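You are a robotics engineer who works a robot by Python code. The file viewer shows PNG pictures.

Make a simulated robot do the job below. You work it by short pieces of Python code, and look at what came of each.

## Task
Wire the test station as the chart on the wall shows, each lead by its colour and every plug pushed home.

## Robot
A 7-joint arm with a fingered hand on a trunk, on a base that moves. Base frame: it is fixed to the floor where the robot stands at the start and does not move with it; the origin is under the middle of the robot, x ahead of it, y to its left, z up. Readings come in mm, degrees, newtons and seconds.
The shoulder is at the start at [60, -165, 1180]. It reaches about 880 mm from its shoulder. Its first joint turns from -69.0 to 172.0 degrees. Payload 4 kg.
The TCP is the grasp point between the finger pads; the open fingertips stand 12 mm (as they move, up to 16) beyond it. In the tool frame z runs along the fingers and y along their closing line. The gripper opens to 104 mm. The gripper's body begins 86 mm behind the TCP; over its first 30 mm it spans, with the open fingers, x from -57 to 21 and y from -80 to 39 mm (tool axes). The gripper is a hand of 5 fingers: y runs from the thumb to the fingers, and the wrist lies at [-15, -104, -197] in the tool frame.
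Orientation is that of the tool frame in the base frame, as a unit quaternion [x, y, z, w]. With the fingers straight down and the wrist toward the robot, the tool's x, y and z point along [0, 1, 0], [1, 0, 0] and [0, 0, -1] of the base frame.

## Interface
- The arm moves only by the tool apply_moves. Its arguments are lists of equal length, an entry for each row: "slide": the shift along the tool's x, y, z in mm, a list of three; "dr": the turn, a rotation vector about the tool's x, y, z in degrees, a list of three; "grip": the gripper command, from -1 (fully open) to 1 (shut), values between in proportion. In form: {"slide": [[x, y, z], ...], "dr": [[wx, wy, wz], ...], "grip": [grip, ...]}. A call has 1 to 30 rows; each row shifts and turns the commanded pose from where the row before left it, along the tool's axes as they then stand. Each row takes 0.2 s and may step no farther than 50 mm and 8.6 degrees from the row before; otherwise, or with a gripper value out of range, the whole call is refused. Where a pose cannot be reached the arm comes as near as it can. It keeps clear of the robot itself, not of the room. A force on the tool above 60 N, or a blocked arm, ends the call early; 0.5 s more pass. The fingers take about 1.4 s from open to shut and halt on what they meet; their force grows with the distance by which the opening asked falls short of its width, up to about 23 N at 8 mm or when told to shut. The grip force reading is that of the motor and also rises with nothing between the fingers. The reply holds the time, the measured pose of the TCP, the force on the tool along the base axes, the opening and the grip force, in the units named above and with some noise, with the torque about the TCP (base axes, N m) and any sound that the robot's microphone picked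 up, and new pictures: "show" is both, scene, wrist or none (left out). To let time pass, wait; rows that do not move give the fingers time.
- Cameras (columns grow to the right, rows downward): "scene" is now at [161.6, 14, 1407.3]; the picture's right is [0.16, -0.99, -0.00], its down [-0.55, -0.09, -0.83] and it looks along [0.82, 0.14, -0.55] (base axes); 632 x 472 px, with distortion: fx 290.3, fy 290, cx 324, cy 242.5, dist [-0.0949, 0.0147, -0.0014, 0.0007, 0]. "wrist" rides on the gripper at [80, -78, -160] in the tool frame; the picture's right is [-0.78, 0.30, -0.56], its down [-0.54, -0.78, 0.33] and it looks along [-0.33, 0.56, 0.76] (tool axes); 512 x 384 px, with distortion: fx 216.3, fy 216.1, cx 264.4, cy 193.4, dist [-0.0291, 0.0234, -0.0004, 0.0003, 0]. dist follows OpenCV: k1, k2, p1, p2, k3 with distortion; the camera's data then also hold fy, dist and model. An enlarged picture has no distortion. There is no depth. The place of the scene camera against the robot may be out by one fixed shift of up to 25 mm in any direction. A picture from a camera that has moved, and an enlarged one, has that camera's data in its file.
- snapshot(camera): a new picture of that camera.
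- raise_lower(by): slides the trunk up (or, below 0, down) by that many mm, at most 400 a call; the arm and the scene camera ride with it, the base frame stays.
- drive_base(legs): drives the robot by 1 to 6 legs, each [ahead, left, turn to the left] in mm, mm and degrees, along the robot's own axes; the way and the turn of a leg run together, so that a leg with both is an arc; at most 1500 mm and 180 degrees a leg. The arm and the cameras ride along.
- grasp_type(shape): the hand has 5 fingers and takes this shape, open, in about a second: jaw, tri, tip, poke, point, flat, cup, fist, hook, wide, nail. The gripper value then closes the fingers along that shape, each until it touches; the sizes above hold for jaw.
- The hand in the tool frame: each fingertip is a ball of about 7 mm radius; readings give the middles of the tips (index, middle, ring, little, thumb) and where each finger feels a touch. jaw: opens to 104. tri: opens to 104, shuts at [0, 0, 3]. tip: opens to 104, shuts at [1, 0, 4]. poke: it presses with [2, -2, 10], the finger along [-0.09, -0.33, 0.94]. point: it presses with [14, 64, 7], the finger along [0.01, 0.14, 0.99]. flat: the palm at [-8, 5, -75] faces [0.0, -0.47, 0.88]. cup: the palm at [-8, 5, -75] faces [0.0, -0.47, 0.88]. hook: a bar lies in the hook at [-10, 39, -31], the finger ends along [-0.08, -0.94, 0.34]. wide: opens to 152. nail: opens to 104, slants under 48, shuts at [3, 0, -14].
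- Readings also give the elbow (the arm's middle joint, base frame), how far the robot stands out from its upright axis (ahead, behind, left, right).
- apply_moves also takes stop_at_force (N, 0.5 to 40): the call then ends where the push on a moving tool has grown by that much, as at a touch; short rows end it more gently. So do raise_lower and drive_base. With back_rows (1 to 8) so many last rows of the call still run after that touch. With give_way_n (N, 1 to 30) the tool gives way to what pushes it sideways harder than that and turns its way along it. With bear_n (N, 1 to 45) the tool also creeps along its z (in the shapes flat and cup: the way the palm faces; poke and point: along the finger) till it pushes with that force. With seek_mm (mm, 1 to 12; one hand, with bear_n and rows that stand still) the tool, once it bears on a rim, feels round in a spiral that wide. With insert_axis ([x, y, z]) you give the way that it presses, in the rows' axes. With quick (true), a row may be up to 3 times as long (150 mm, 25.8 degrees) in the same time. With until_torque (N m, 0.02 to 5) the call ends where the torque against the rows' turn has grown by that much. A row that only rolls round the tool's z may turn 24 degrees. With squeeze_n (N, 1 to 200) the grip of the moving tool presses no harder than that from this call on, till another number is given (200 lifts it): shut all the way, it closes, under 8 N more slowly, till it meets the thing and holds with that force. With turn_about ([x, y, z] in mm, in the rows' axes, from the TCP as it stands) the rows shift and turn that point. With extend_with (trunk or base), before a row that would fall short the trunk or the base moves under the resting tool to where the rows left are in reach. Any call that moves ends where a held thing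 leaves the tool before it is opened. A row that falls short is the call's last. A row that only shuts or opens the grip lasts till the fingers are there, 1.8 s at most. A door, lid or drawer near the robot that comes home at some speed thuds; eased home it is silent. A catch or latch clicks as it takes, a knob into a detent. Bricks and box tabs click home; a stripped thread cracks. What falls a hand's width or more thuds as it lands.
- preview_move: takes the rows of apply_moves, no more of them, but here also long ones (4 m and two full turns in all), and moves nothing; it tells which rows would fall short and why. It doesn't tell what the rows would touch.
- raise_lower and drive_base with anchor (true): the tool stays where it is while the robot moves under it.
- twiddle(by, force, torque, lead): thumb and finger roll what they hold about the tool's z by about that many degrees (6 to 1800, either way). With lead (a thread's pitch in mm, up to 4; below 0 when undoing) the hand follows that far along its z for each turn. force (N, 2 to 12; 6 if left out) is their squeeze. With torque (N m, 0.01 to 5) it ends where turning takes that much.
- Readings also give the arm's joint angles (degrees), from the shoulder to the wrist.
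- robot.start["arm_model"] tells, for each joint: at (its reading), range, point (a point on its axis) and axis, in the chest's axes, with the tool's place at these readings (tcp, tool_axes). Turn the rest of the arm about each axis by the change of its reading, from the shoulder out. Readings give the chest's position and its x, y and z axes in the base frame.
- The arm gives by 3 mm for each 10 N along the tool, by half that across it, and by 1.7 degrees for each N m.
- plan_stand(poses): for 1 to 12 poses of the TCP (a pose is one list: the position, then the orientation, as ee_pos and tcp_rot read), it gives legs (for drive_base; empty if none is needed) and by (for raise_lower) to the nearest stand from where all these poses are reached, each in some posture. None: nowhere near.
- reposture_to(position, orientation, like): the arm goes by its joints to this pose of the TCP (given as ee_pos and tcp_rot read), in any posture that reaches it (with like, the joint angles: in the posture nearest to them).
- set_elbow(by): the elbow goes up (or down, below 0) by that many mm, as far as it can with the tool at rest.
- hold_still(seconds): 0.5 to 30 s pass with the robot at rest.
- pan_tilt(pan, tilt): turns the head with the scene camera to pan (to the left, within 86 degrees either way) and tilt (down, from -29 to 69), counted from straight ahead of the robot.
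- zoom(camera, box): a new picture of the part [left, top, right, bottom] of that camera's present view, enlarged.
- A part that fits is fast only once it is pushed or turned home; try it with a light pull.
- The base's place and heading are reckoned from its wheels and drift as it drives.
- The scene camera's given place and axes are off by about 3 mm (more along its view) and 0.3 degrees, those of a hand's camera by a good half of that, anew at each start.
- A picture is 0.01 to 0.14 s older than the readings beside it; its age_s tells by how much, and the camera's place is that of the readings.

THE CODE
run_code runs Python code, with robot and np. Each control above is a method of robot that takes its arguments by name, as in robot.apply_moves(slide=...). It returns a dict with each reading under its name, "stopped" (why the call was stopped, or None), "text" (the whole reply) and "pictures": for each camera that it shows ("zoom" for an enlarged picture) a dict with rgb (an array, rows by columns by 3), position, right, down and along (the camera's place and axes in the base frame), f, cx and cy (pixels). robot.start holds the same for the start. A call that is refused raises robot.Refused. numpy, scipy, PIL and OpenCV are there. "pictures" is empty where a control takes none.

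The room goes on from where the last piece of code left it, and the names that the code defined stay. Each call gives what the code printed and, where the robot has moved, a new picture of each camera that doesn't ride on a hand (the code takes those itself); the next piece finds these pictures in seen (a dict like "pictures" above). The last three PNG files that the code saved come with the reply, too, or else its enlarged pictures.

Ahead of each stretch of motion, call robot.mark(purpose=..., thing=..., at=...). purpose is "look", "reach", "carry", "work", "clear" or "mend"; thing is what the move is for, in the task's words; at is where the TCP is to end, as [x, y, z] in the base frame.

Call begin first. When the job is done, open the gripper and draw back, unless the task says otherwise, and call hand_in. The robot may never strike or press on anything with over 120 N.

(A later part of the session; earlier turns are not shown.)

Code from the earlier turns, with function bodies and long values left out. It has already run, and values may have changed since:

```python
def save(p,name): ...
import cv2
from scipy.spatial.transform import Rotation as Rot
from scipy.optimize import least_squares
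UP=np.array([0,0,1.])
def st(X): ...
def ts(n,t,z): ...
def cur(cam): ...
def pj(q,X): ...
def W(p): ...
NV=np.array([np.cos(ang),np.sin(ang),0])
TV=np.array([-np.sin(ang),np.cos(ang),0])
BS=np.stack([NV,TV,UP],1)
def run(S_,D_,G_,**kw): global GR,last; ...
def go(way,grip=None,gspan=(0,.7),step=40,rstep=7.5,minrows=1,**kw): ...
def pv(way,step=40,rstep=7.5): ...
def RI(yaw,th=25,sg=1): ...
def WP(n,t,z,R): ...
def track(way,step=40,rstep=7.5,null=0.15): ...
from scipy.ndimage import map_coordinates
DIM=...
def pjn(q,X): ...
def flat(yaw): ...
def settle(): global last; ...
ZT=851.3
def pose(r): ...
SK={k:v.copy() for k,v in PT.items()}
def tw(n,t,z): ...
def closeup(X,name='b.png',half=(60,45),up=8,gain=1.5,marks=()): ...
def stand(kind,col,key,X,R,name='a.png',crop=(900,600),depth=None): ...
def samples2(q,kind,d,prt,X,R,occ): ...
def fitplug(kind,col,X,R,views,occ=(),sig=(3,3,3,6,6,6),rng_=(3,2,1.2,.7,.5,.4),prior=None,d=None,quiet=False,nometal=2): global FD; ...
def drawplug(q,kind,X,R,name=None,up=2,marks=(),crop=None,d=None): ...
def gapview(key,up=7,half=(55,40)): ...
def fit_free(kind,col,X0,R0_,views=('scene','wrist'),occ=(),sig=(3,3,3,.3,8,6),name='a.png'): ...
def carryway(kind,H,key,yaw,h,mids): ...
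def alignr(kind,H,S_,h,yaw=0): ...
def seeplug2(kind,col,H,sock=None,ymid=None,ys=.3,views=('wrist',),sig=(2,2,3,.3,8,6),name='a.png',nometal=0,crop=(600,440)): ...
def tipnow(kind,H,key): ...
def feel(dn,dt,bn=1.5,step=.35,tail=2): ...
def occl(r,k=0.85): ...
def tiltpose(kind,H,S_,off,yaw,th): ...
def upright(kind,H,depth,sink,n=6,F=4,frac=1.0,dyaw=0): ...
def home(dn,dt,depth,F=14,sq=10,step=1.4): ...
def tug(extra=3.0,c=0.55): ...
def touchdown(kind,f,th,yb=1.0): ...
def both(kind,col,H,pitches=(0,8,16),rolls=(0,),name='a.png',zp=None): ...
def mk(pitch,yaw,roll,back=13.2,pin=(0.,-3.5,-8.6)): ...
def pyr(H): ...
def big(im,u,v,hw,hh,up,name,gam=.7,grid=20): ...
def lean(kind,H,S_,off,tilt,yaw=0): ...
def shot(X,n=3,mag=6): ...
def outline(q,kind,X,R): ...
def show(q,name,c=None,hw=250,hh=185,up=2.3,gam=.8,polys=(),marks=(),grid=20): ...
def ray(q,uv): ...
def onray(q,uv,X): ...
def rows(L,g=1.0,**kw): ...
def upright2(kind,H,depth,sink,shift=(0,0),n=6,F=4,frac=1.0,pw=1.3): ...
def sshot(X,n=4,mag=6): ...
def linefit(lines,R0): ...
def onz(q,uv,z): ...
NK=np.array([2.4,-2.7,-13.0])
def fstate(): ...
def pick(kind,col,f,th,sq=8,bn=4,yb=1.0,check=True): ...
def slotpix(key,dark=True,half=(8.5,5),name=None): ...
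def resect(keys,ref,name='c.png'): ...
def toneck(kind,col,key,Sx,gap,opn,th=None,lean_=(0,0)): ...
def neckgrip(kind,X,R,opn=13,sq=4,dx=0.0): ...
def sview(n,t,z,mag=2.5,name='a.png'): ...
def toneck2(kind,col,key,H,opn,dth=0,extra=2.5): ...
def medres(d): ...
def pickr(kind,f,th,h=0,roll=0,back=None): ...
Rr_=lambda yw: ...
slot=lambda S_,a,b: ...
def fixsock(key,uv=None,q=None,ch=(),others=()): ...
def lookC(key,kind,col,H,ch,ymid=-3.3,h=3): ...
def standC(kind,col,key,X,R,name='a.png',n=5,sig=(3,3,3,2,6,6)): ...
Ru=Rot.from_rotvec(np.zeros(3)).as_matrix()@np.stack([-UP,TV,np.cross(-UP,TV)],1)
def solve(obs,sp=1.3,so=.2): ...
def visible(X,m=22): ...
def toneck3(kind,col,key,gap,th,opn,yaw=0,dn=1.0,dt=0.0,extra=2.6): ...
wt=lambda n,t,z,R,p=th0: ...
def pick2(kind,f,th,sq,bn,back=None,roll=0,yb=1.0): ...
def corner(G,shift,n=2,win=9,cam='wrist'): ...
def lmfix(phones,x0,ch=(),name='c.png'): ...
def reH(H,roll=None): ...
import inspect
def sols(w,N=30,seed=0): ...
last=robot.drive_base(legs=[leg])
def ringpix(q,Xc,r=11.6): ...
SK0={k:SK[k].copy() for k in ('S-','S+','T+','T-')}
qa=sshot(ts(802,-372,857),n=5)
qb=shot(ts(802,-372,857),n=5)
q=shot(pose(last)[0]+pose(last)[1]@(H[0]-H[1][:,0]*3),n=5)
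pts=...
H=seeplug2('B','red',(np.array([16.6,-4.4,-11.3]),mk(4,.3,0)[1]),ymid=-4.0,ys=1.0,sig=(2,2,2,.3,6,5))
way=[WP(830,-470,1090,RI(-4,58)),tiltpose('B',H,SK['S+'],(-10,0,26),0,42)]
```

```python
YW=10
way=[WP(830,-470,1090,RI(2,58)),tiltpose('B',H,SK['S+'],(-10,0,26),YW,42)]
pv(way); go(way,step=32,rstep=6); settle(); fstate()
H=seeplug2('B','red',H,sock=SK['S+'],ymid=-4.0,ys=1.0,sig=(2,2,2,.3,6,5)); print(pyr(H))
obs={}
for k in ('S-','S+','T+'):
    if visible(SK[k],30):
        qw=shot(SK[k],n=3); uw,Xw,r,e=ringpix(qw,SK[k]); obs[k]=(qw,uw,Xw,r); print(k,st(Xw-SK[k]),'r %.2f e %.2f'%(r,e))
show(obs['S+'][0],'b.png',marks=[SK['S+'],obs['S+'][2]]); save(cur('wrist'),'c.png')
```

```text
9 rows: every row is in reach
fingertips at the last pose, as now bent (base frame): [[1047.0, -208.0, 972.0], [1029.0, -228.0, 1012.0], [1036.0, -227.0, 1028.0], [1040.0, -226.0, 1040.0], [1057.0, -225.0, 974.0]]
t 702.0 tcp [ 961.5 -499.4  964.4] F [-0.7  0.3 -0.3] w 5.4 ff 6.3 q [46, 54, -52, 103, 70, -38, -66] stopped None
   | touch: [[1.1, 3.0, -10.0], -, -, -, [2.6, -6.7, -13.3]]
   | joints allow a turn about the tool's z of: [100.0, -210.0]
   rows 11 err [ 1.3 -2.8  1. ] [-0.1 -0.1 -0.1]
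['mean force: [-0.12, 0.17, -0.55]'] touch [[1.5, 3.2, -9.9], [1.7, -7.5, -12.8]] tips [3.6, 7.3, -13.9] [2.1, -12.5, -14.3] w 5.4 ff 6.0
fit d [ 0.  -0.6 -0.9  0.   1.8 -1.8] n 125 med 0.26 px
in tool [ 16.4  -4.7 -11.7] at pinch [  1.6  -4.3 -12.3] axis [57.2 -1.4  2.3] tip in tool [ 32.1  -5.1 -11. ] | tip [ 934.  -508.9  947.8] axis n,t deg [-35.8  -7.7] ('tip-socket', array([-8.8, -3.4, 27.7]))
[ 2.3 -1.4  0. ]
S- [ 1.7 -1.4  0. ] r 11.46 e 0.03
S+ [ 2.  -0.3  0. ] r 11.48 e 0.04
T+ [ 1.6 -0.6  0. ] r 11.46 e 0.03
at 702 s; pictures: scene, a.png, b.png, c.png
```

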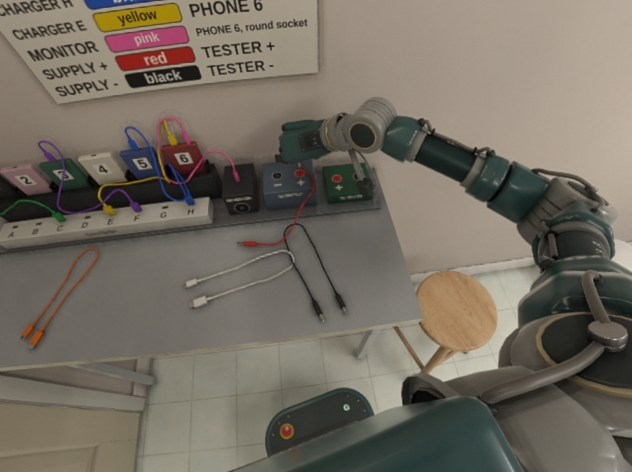

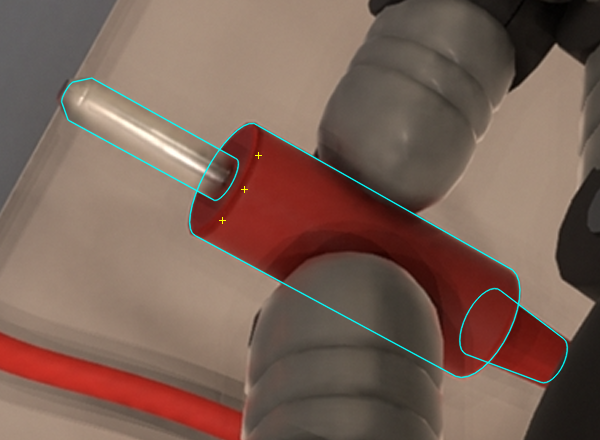

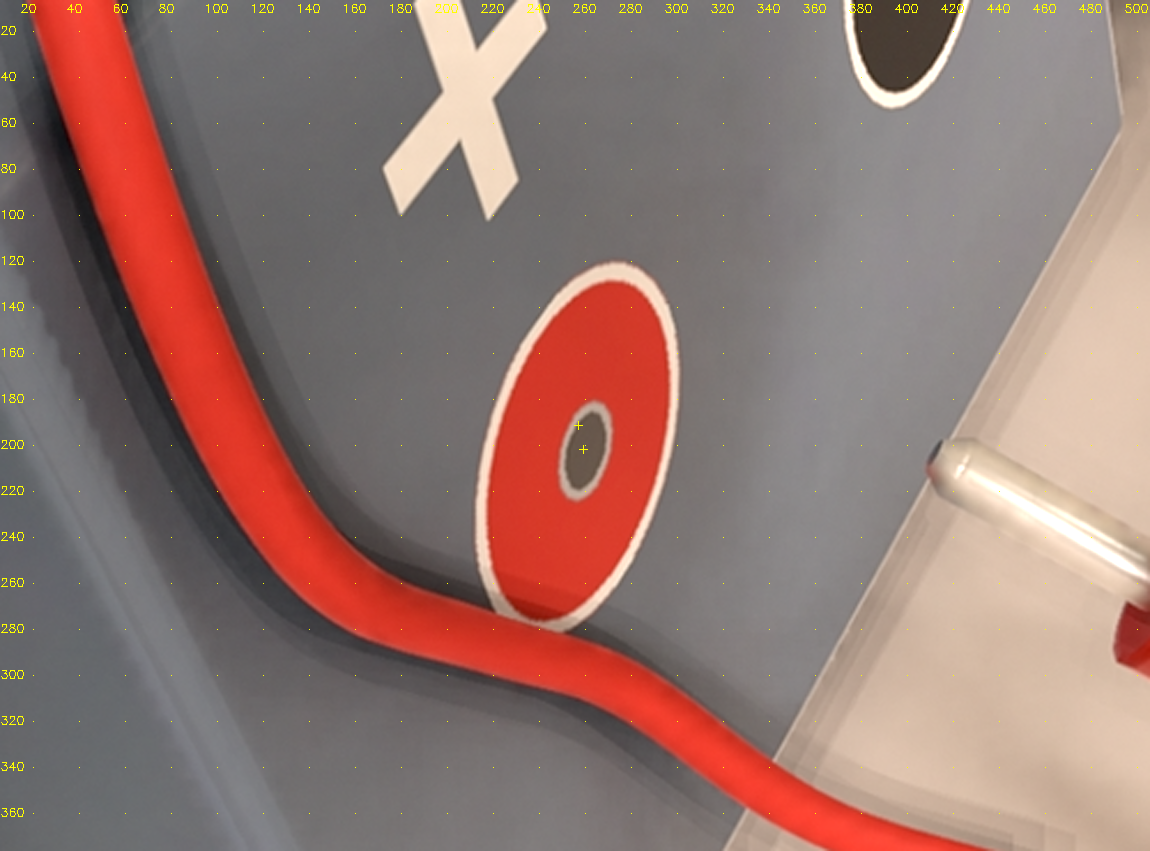

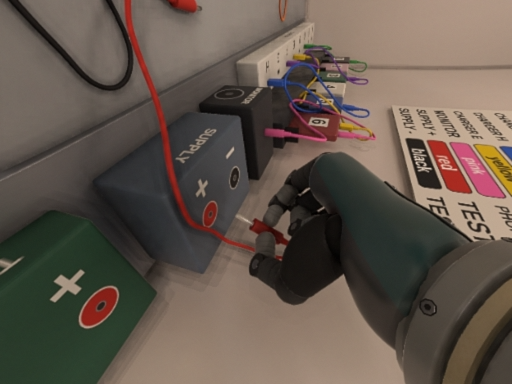

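```python
SK['S+']=obs['S+'][2].copy(); SK['S-']=obs['S-'][2].copy(); SK['T+']=obs['T+'][2].copy(); SK['T-']=SK['T-']+ts(1.6,-.6,0)
H=(np.array([16.35,-4.4,-11.2]),mk(3,-.8,0)[1])
go([tiltpose('B',H,SK['S+'],(0,0,3),YW,28)],step=12,rstep=5); settle()
H=seeplug2('B','red',H,sock=SK['S+'],ymid=-4.2,ys=.7,sig=(2,2,2,.3,6,5)); print(pyr(H))
def ringfix(key,others=(),name='b.png'):
    """rings seen now give the shift: pixel of the centre plus the radius as depth cue"""
    out=[]
    for k in (key,)+tuple(others):
        if not visible(SK[k],30): continue
        qw=shot(SK[k],n=3); uw,Xw,r,e=ringpix(qw,SK[k]); c=np.array(qw['position']); Xr=c+(Xw-c)*11.48/r
        print(k,'on z',st(Xw-SK[k]),'by radius',st(Xr-SK[k]),'r %.2f e %.2f'%(r,e)); out.append((qw,uw,Xw,Xr))
    show(out[0][0],name,marks=[SK[key],out[0][2]]); return out
o=ringfix('S+',('S-','T+'))
```

```text
t 703.4 tcp [ 965.6 -495.7  947.2] F [-0.2 -0.3  0. ] w 5.4 ff 5.9 q [37, 54, -51, 105, 56, -22, -66] stopped None
   | touch: [[1.1, 2.9, -10.0], -, -, -, [2.4, -7.1, -13.9]]
   | joints allow a turn about the tool's z of: [90.0, -220.0]
   rows 3 err [-2.2  1.3  0.7] [-0.   0.  -0.1]
fit d [-0.1  0.3  1.1  0.  -3.6  1.1] n 124 med 0.18 px
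in tool [ 16.2  -4.1 -10.1] at pinch [  1.1  -4.2 -11.8] axis [56.9  0.3  6.6] tip in tool [31.8 -4.  -8.3] | tip [ 944.3 -503.4  923. ] axis n,t deg [-20.8  -3.3] ('tip-socket', array([-0.4,  2.4,  2.9]))
[ 6.6  0.3 -0. ]
S+ on z [-0.9  1.1  0. ] by radius [-2.5 -0.   0.4] r 11.61 e 0.08
S- on z [-2.5 -0.1  0. ] by radius [-3.1 -0.8  0.1] r 11.53 e 0.16
T+ on z [-1.7  0.5  0. ] by radius [-1.1  0.6 -0.3] r 11.43 e 0.03
at 704 s; pictures: scene, a.png, b.png
```

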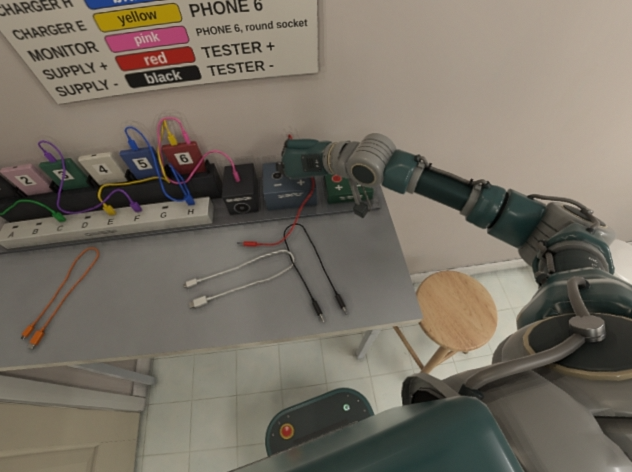

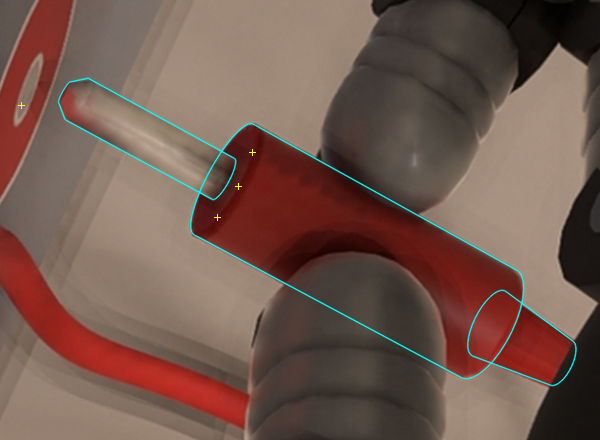

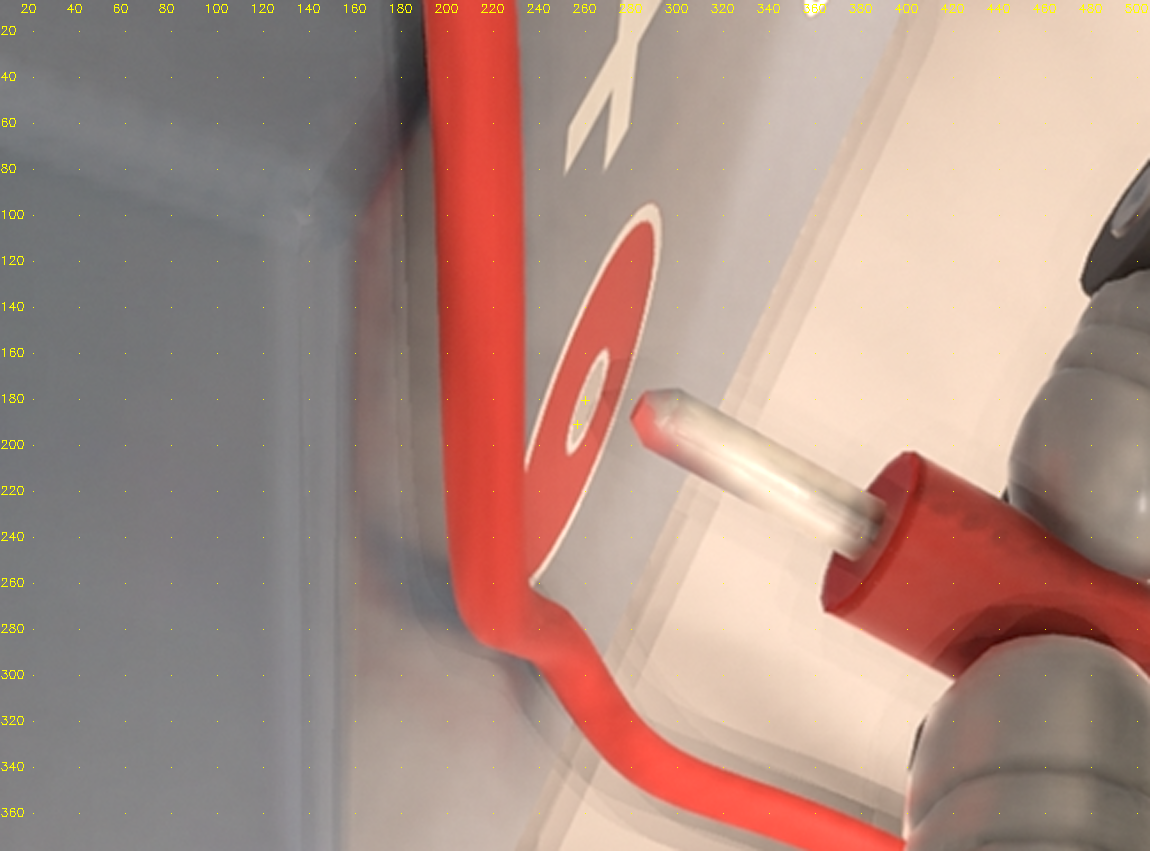

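```python
SK['S+']=SK['S+']+ts(-1.6,.6,.1)
H=(np.array([16.25,-4.2,-10.4]),mk(5.5,0,0)[1]); d=tipnow('B',H,'S+')
robot.mark(purpose='work',thing='red plug into SUPPLY +',at=(SK['S+']+UP*12+NV*14).tolist())
upright2('B',H,0,7.5,shift=(-d[0],-d[1]),n=6,F=3.5,frac=.65); settle(); fstate()
H=seeplug2('B','red',H,sock=SK['S+'],ymid=-4.2,ys=.7,sig=(2,2,2,.3,6,5),nometal=99); print(pyr(H))
show(shot(SK['S+']+UP*8,n=3),'b.png',marks=[SK['S+']])
```

```text
tip-socket [0.7 1.5 3. ] axis [-21.7  -3.8]
turn [  2.5 -14.5   0. ]
t 705.7 tcp [ 958.6 -499.8  948.2] F [ 0.6  0.5 -0.4] w 5.5 ff 5.9 q [24, 51, -42, 106, 39, -10, -68] stopped stopped in row 6: the force on the tool changed by as much as was asked; the commanded pose now lies on the row's line, as far along as the tool got
   | touch: [[3.1, 3.8, -10.0], -, -, -, [1.8, -6.6, -11.8]]
   | joints allow a turn about the tool's z of: [150.0, -220.0]
   | stopped in row 6: the force on the tool changed by as much as was asked; the commanded pose now lies on the row's line, as far along as the tool got
['mean force: [-0.11, 0.34, 0.26]'] touch [[2.1, 3.0, -9.8], [3.4, -7.6, -12.3]] tips [3.6, 7.3, -13.9] [3.1, -12.3, -15.8] w 5.4 ff 6.1
fit d [-0.5  1.1  0.8 -0.  -1.7  5.4] n 77 med 0.28 px
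in tool [15.6 -3.1 -9.7] at pinch [  2.8  -4.3 -11.3] axis [56.6  5.4  7.2] tip in tool [31.1 -1.6 -7.7] | tip [ 944.5 -503.9  919.7] axis n,t deg [-6.9  4.3] ('tip-socket', array([ 1.4,  1.2, -0.5]))
[7.2 5.4 0.1]
at 706 s; pictures: scene, a.png, b.png
```

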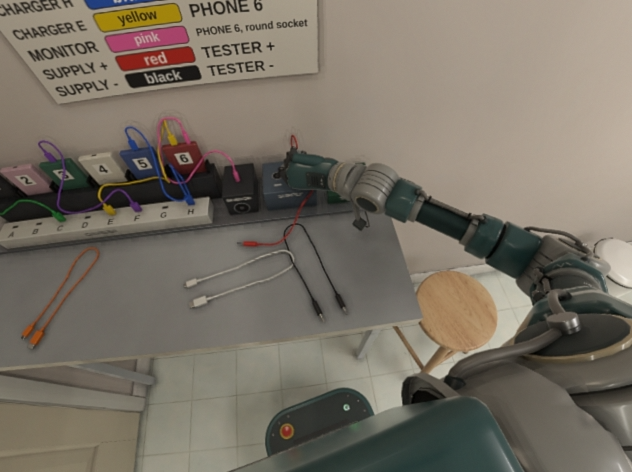

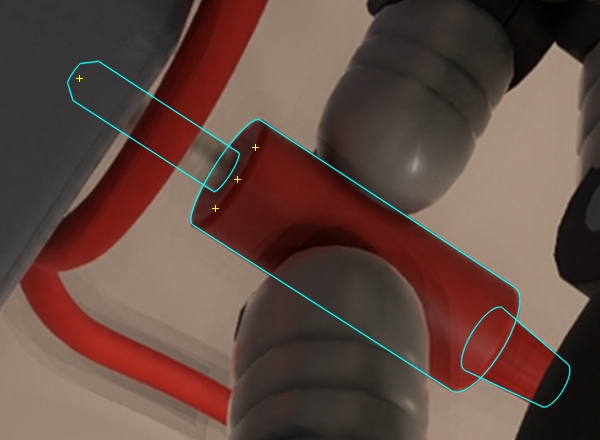

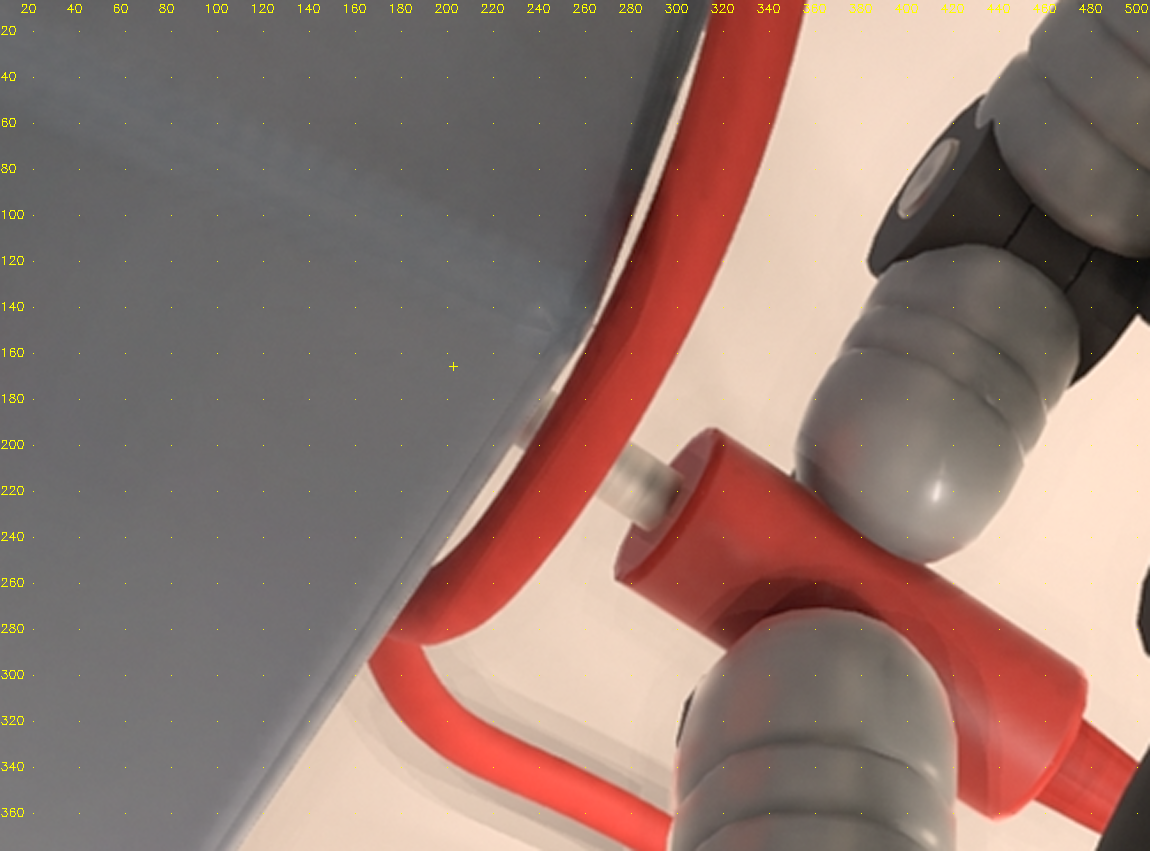

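```python
REL={k:obs[k][2]-obs['S+'][2] for k in obs}
o=ringfix('T+'); print('S+ now',st(o[0][2]-REL['T+']-SK['S+']),st(o[0][3]-REL['T+']-SK['S+']))
P,R=pose(last); print('cam',st(W(cur('wrist'))['position']),'hand th',np.degrees(np.arcsin(-R[2,2])))
q=sshot(SK['S+']+UP*10,n=3); show(q,'a.png',marks=[SK['S+']]); save(cur('wrist'),'c.png')
```

```text
T+ on z [-7.1 -1.5  0. ] by radius [-2.2 -1.  -0.6] r 11.08 e 0.03
S+ now [-5.5 -2.1 -0.1] [-0.6 -1.6 -0.7]
cam [ 802.6 -609.2  906.2] hand th 13.316192231755116
at 706 s; pictures: b.png, a.png, c.png
```

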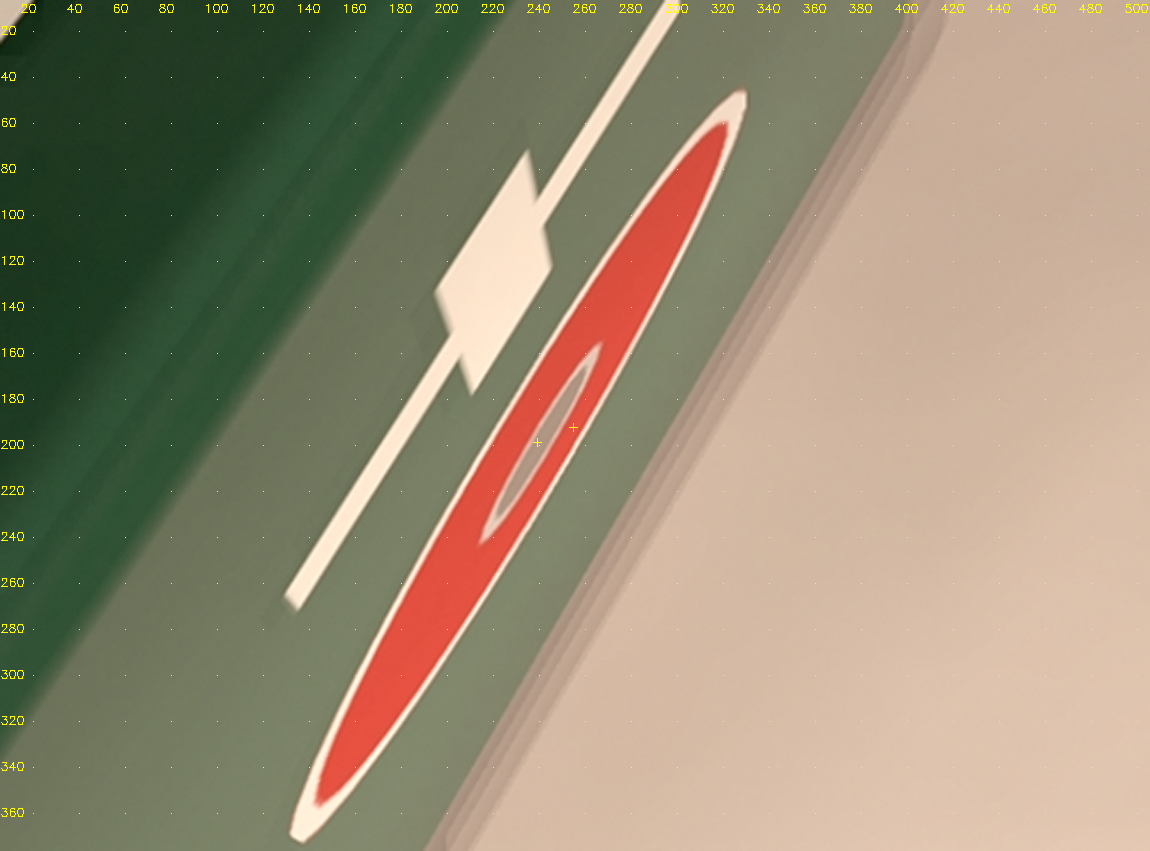

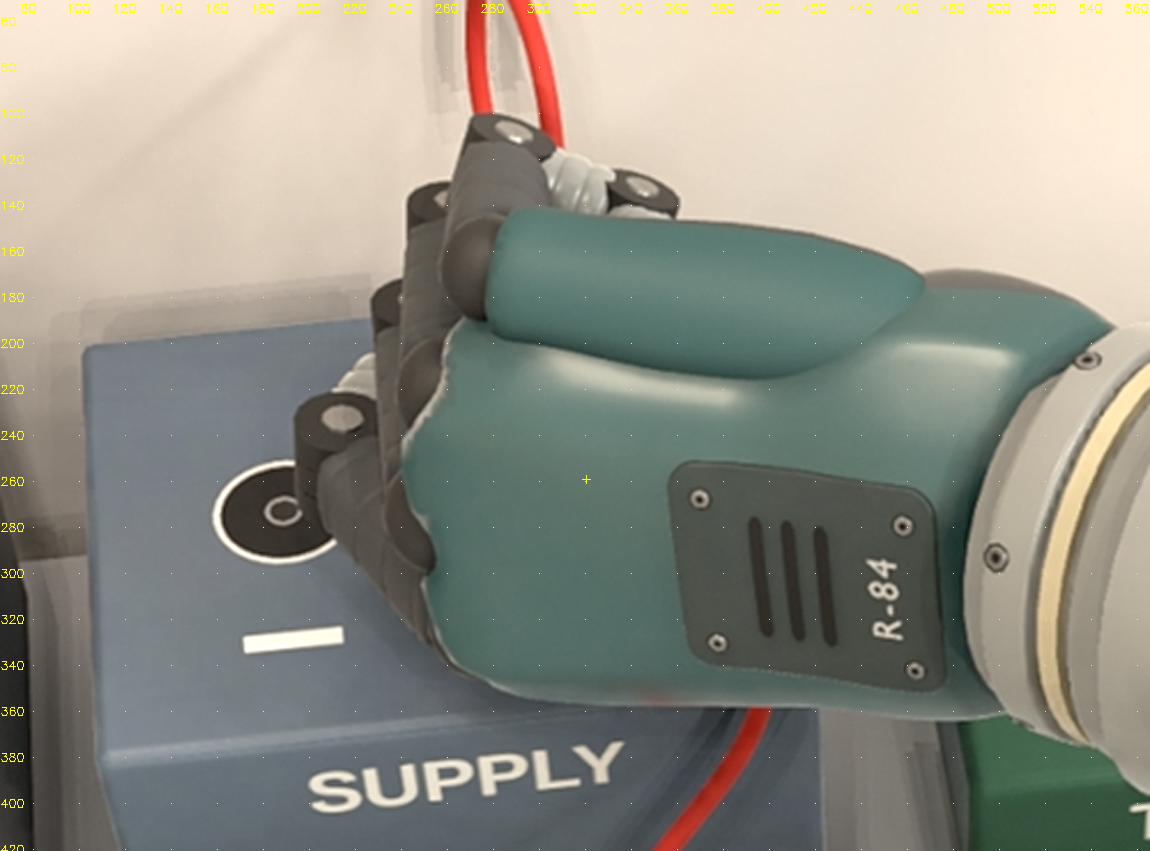

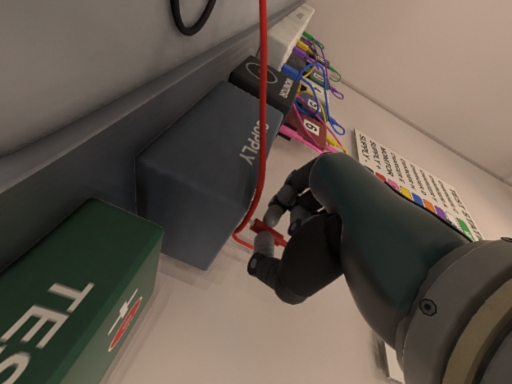

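```python
def tipmove(kind,H,d,dth=0,n=3,F=None,dyaw=0,droll=0,g=1.0,c_off=0):
    """relative rows: shift the tip by d (station), tilt the hand by dth (deg, + = fingers further down) about the tip"""
    P,Rh=pose(last); c=P+Rh@(H[0]+H[1][:,0]*(DIM[kind]['l']-c_off)); z=Rh[:,2].copy(); z[2]=0; z/=np.linalg.norm(z); y=np.cross(UP,z)
    rv=np.radians(y*dth+UP*dyaw+z*droll); d=np.atleast_2d(np.array(d,float)); PP=[P];RR=[Rh]
    if len(d)==1: d=np.outer(np.arange(1,n+1)/n,d[0])
    n=len(d)
    for i in range(1,n+1):
        Q=Rot.from_rotvec(rv*i/n).as_matrix(); PP.append(c+Q@(P-c)+BS@d[i-1]); RR.append(Q@Rh)
    S_=[RR[i].T@(PP[i+1]-PP[i]) for i in range(n)]; D_=[np.degrees(Rot.from_matrix(RR[i].T@RR[i+1]).as_rotvec()) for i in range(n)]
    return run(S_,D_,[g]*n,**({'stop_at_force':F} if F else {}))
robot.mark(purpose='mend',thing='red plug into SUPPLY +',at=(SK['S+']+UP*26+NV*22).tolist())
tipmove('B',H,[(0,0,2),(-.8,-1.0,2.5),(-1.5,-2,2.5),(-1.5,-2,2)],dth=15); settle()
H=seeplug2('B','red',H,sock=SK['S+'],ymid=-4.2,ys=.7,sig=(2,2,2,.3,6,5)); print(pyr(H))
o=ringfix('S+',('S-','T+'))
```

```text
t 708.1 tcp [ 964.  -498.7  946.3] F [-0.8 -0.8  0.6] w 5.4 ff 5.9 q [38, 55, -52, 105, 55, -21, -65] stopped None
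   | touch: [[1.2, 2.3, -9.8], -, -, -, [1.0, -7.4, -12.3]]
   | joints allow a turn about the tool's z of: [90.0, -220.0]
fit d [-0.4 -0.6  0.3  0.  -0.9 -3.2] n 118 med 0.23 px
in tool [15.2 -3.8 -9.4] at pinch [  1.2  -4.3 -11.4] axis [56.7  2.2  8.1] tip in tool [30.8 -3.2 -7.2] | tip [ 944.2 -505.9  922.4] axis n,t deg [-19.7  -1.1] ('tip-socket', array([ 1.1, -0.8,  2.2]))
[8.1 2.2 0.2]
S+ on z [0.3 0.1 0. ] by radius [-0.3 -0.3  0.1] r 11.53 e 0.08
S- on z [-2.7 -0.6  0. ] by radius [-2.7 -0.6 -0. ] r 11.48 e 0.14
T+ on z [-1.6  0.1  0. ] by radius [-1.3  0.2 -0.1] r 11.45 e 0.03
at 709 s; pictures: scene, a.png, b.png
```

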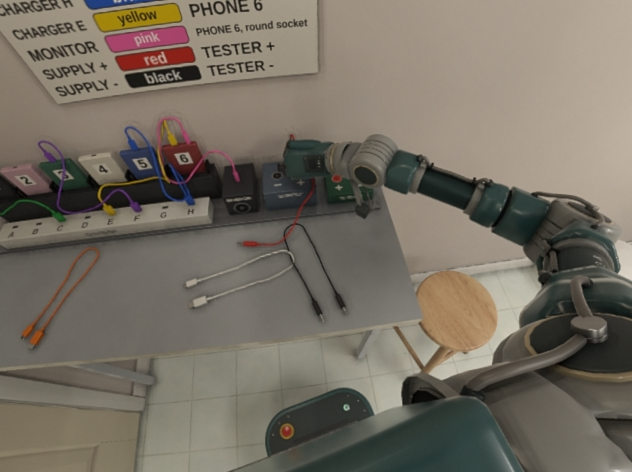

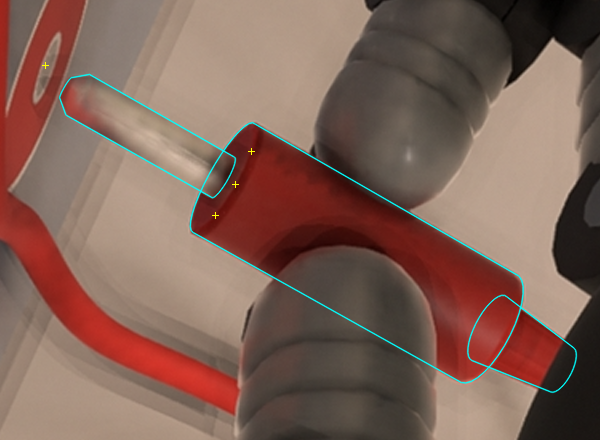

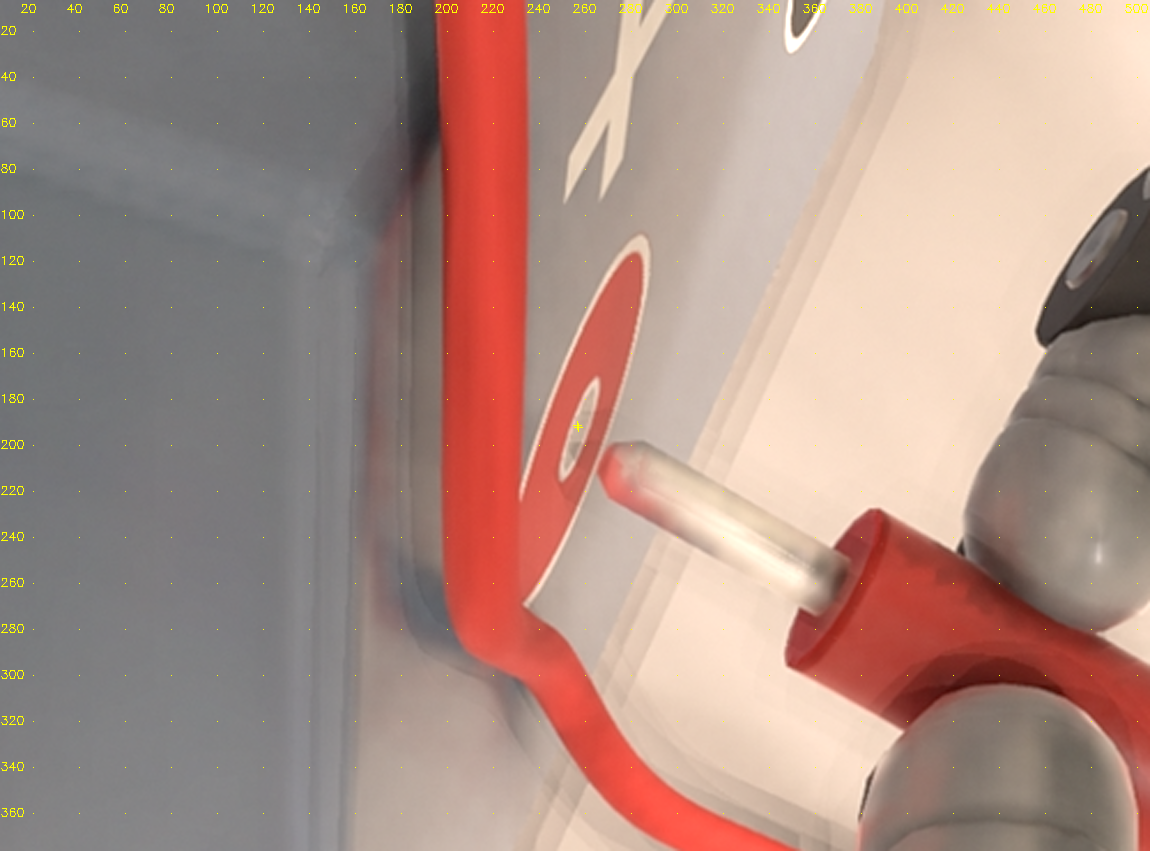

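```python
SK['S+']=SK['S+']+ts(-.3,-.1,.05)
robot.mark(purpose='work',thing='red plug into SUPPLY +',at=(SK['S+']+UP*12+NV*14).tolist())
tipmove('B',H,[(-1.3,.7,0),(-1.4,.7,-1),(-1.6,.7,-2),(-1.9,.7,-3),(-2.2,.7,-4),(-2.5,.7,-5)],F=2); settle(); fstate()
H=seeplug2('B','red',H,sock=SK['S+'],ymid=-4.2,ys=.7,sig=(2,2,2,.3,6,5),nometal=99); print(pyr(H))
o=ringfix('S+',('T+',)); show(o[0][0],'b.png',hw=110,hh=80,up=5,marks=[o[0][2]])
```

```text
t 710.2 tcp [ 962.3 -500.4  940.5] F [ 0.7 -0.1  0.4] w 5.5 ff 5.8 q [37, 55, -52, 105, 54, -21, -65] stopped None
   | touch: [[1.6, 3.3, -10.1], -, -, -, [1.9, -6.3, -12.1]]
   | joints allow a turn about the tool's z of: [90.0, -220.0]
['mean force: [-0.27, -0.31, 0.28]'] touch [[0.7, 3.2, -9.9], [2.1, -7.3, -11.8]] tips [3.6, 7.3, -13.9] [2.1, -11.9, -15.3] w 5.5 ff 6.4
fit d [-0.1 -0.3 -0.   0.   0.2 -1.1] n 79 med 0.30 px
in tool [15.1 -4.  -9.4] at pinch [  1.4  -4.3 -11.3] axis [56.7  1.1  7.9] tip in tool [30.6 -3.7 -7.2] | tip [ 942.3 -507.5  917. ] axis n,t deg [-19.7  -2.2] ('tip-socket', array([-0.6, -2.3, -3.3]))
[7.9 1.1 0.2]
S+ on z [4.6 5.8 0. ] by radius [-5.7 -2.   1.7] r 12.35 e 0.02
T+ on z [-3.1 -1.8  0. ] by radius [-0.6 -1.5 -0.9] r 11.28 e 0.03
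at 711 s; pictures: scene, a.png, b.png
```

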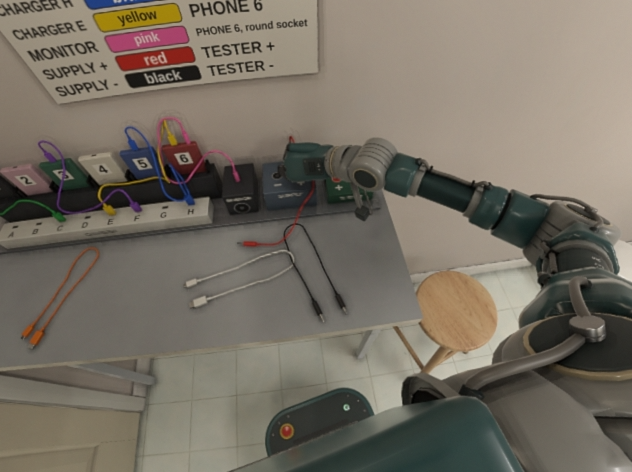

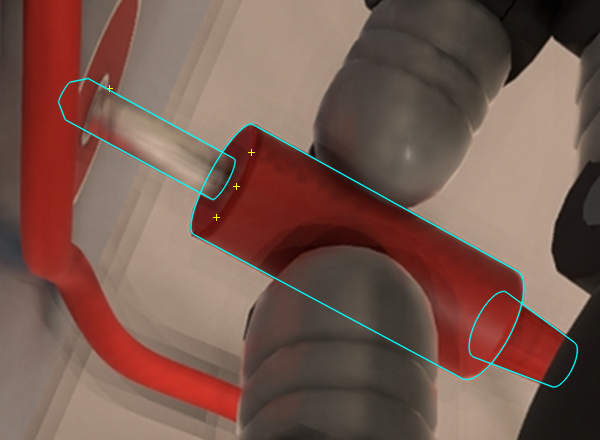

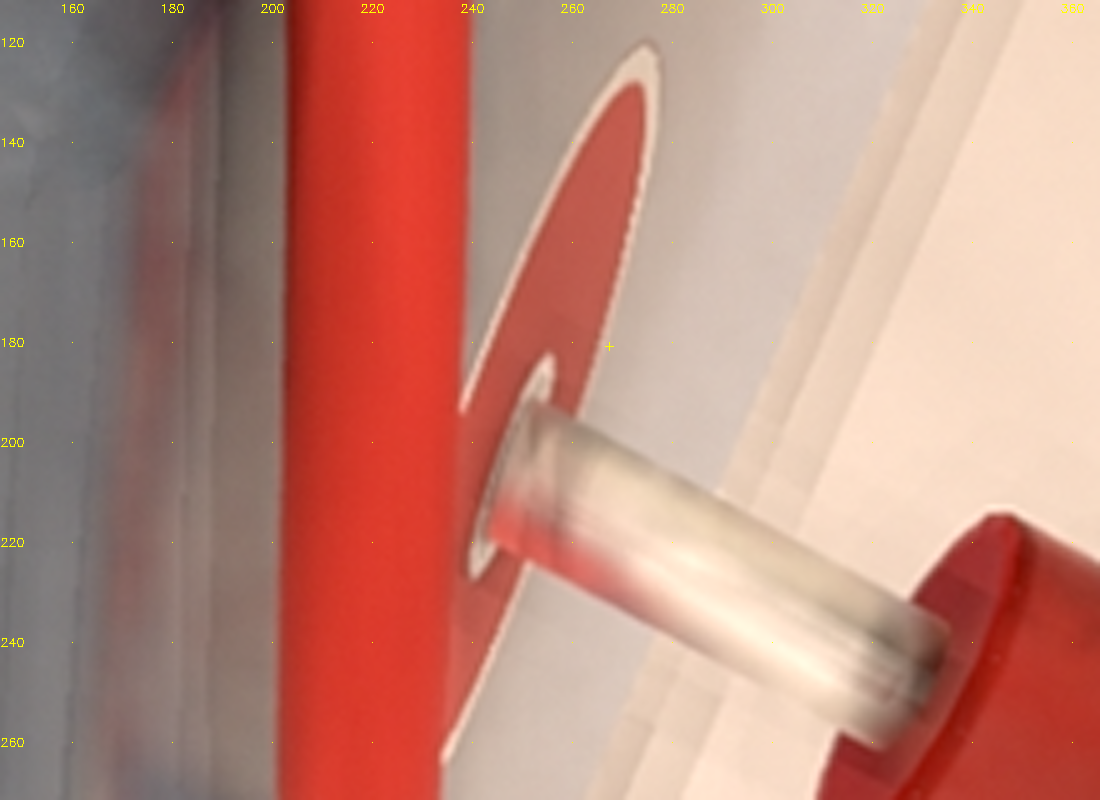

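```python
upright('B',H,2.2,7,n=7,F=5,frac=.9); settle(); fstate()
H=seeplug2('B','red',H,sock=SK['S+'],ymid=-4.2,ys=.7,sig=(2,2,2,.3,6,5),nometal=99); print(pyr(H))
P,R=pose(last); print('cam',st(W(cur('wrist'))['position']),'hand th',np.degrees(np.arcsin(-R[2,2])))
show(shot(SK['S+']+UP*12,n=3),'b.png',marks=[SK['S+']])
```

```text
t 712.6 tcp [ 953.8 -498.   940.3] F [-1.4 -0.3  2.9] w 5.5 ff 6.1 q [20, 50, -40, 105, 33, -7, -67] stopped None
   | touch: [[0.3, 3.4, -9.8], -, -, -, [0.7, -7.2, -12.1]]
   | joints allow a turn about the tool's z of: [160.0, -200.0]
['mean force: [-0.13, -0.05, 2.86]'] touch [[1.6, 3.0, -9.8], [0.1, -6.8, -11.1]] tips [3.6, 7.3, -13.9] [0.6, -12.1, -14.8] w 5.5 ff 6.0
fit d [-2.6 -0.7 -0.3 -0.   2.4 -3.4] n 47 med 0.55 px
in tool [ 12.5  -4.7 -10.1] at pinch [  0.8  -4.3 -11.2] axis [57.  -2.3  5.5] tip in tool [28.2 -5.4 -8.6] | tip [ 941.6 -506.6  914.2] axis n,t deg [-3.6 -4.2] ('tip-socket', array([-1.2, -1.4, -6. ]))
[ 5.5 -2.3  0.2]
cam [ 800.7 -608.6  889.5] hand th 9.772011968652054
at 713 s; pictures: scene, a.png, b.png
```

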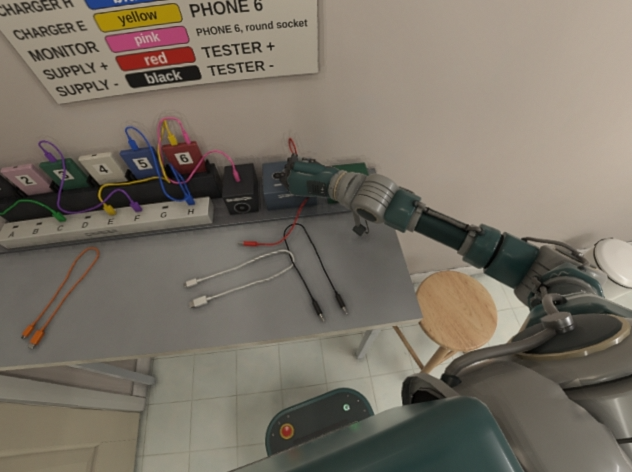

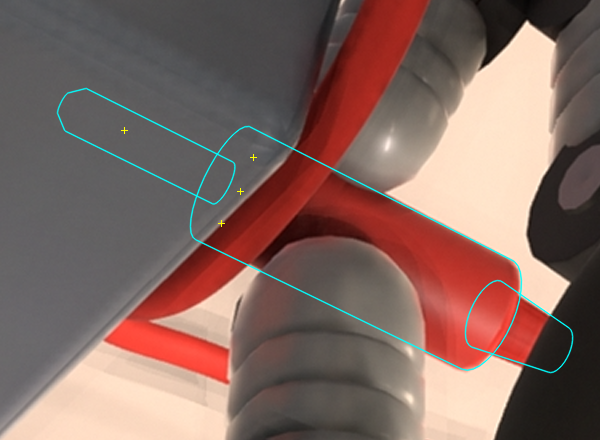

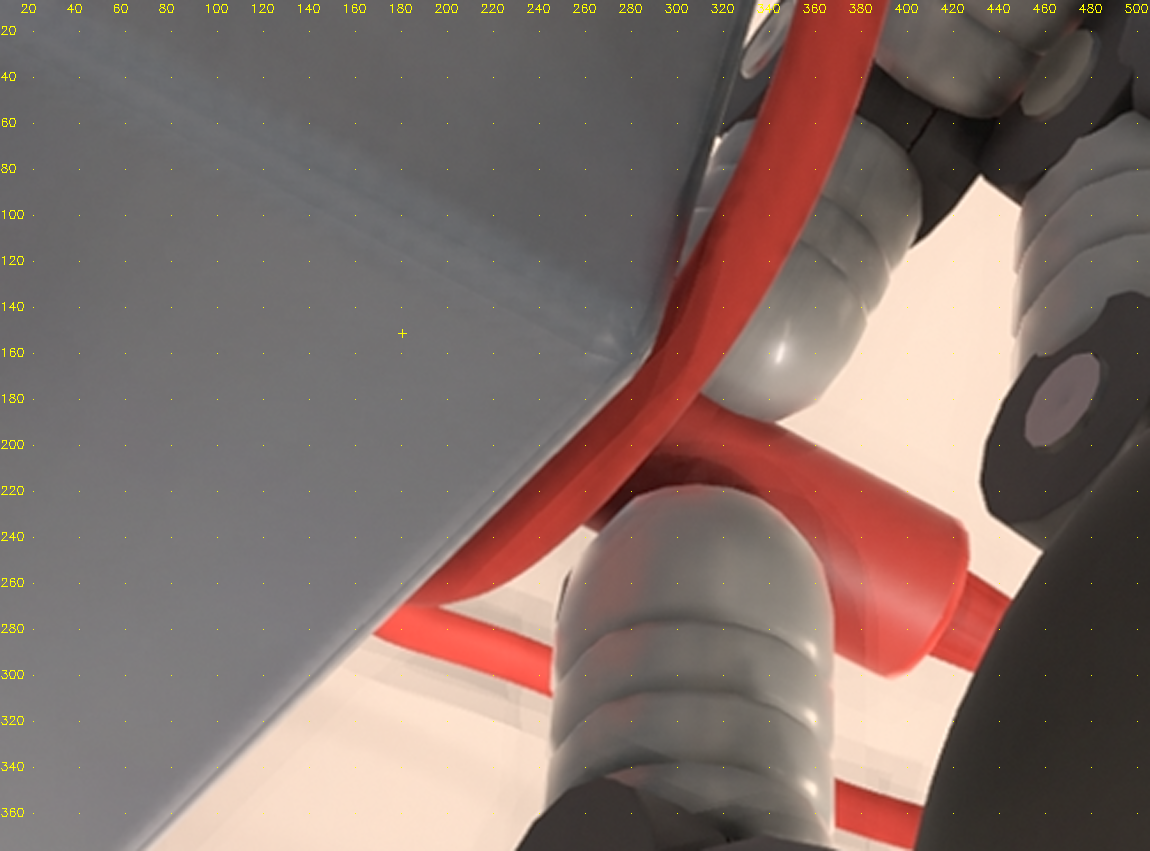

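```python
P0,R0=pose(last); X,R=P0+R0@H[0],R0@H[1]
toneck3('B','red','S+',9.7,20,17,yaw=YW,dn=-.3,dt=0,extra=2.2); fstate()
o=ringfix('T+'); sh=o[0][3]-REL['T+']-SK['S+']; print(st(sh))
def standB(col,key,gap,name='a.png',n=4):
    S_=SK[key]; q=shot(S_+UP*(gap+12),n=n)
    pr=lambda X,R:np.array([(X+R[:,0]*((S_[2]-X[2])/R[2,0])-S_)@v/.15])
    v=S_-np.array(q['position']); v[2]=0; v/=np.linalg.norm(v)
    X,R=fitplug('B',col,S_+UP*gap,Ru,[q],occl(last),sig=(3,3,3,.3,3,3),nometal=99,rng_=(4,3,2,1.2,.7,.5,.4),prior=pr)
    P0,R0=pose(last); nk=X-R[:,0]*(DIM['B']['L']+6.3)
    print(key,'front-socket',st(X-S_),'axis n,t',(BS.T@R)[:2,0]*57.3,'| neck-socket',st(nk-S_),'neck-NK in tool',R0.T@(nk-P0)-NK)
    drawplug(q,'B',X,R,name,up=2.6,crop=(1140,800),marks=[S_]); return X,R
X,R=standB('red','S+',9.7)
```

```text
t 715.2 tcp [ 956.4 -500.4  962.5] F [-0.6 -0.2 -0.9] w 16.3 ff 0.0 q [31, 55, -47, 109, 44, -17, -62] stopped None
   | joints allow a turn about the tool's z of: [100.0, -220.0]
['mean force: [-0.06, -0.02, -0.09]'] touch [] tips [3.9, 15.7, -12.7] [2.2, -15.5, -14.9] w 16.3 ff 0.0
T+ on z [-2.7  0.7  0. ] by radius [-0.2  1.  -0.9] r 11.29 e 0.03
[ 1.7  0.5 -1. ]
fit d [ 0.1 -0.2  0.7 -0.   2.5 -1. ] n 108 med 0.23 px
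S+ front-socket [ 0.7 -0.2  9.6] axis n,t [-2.5 -1. ] | neck-socket [ 2.2  0.4 43.7] neck-NK in tool [0.3 0.2 1.2]
at 716 s; pictures: scene, b.png, a.png
```

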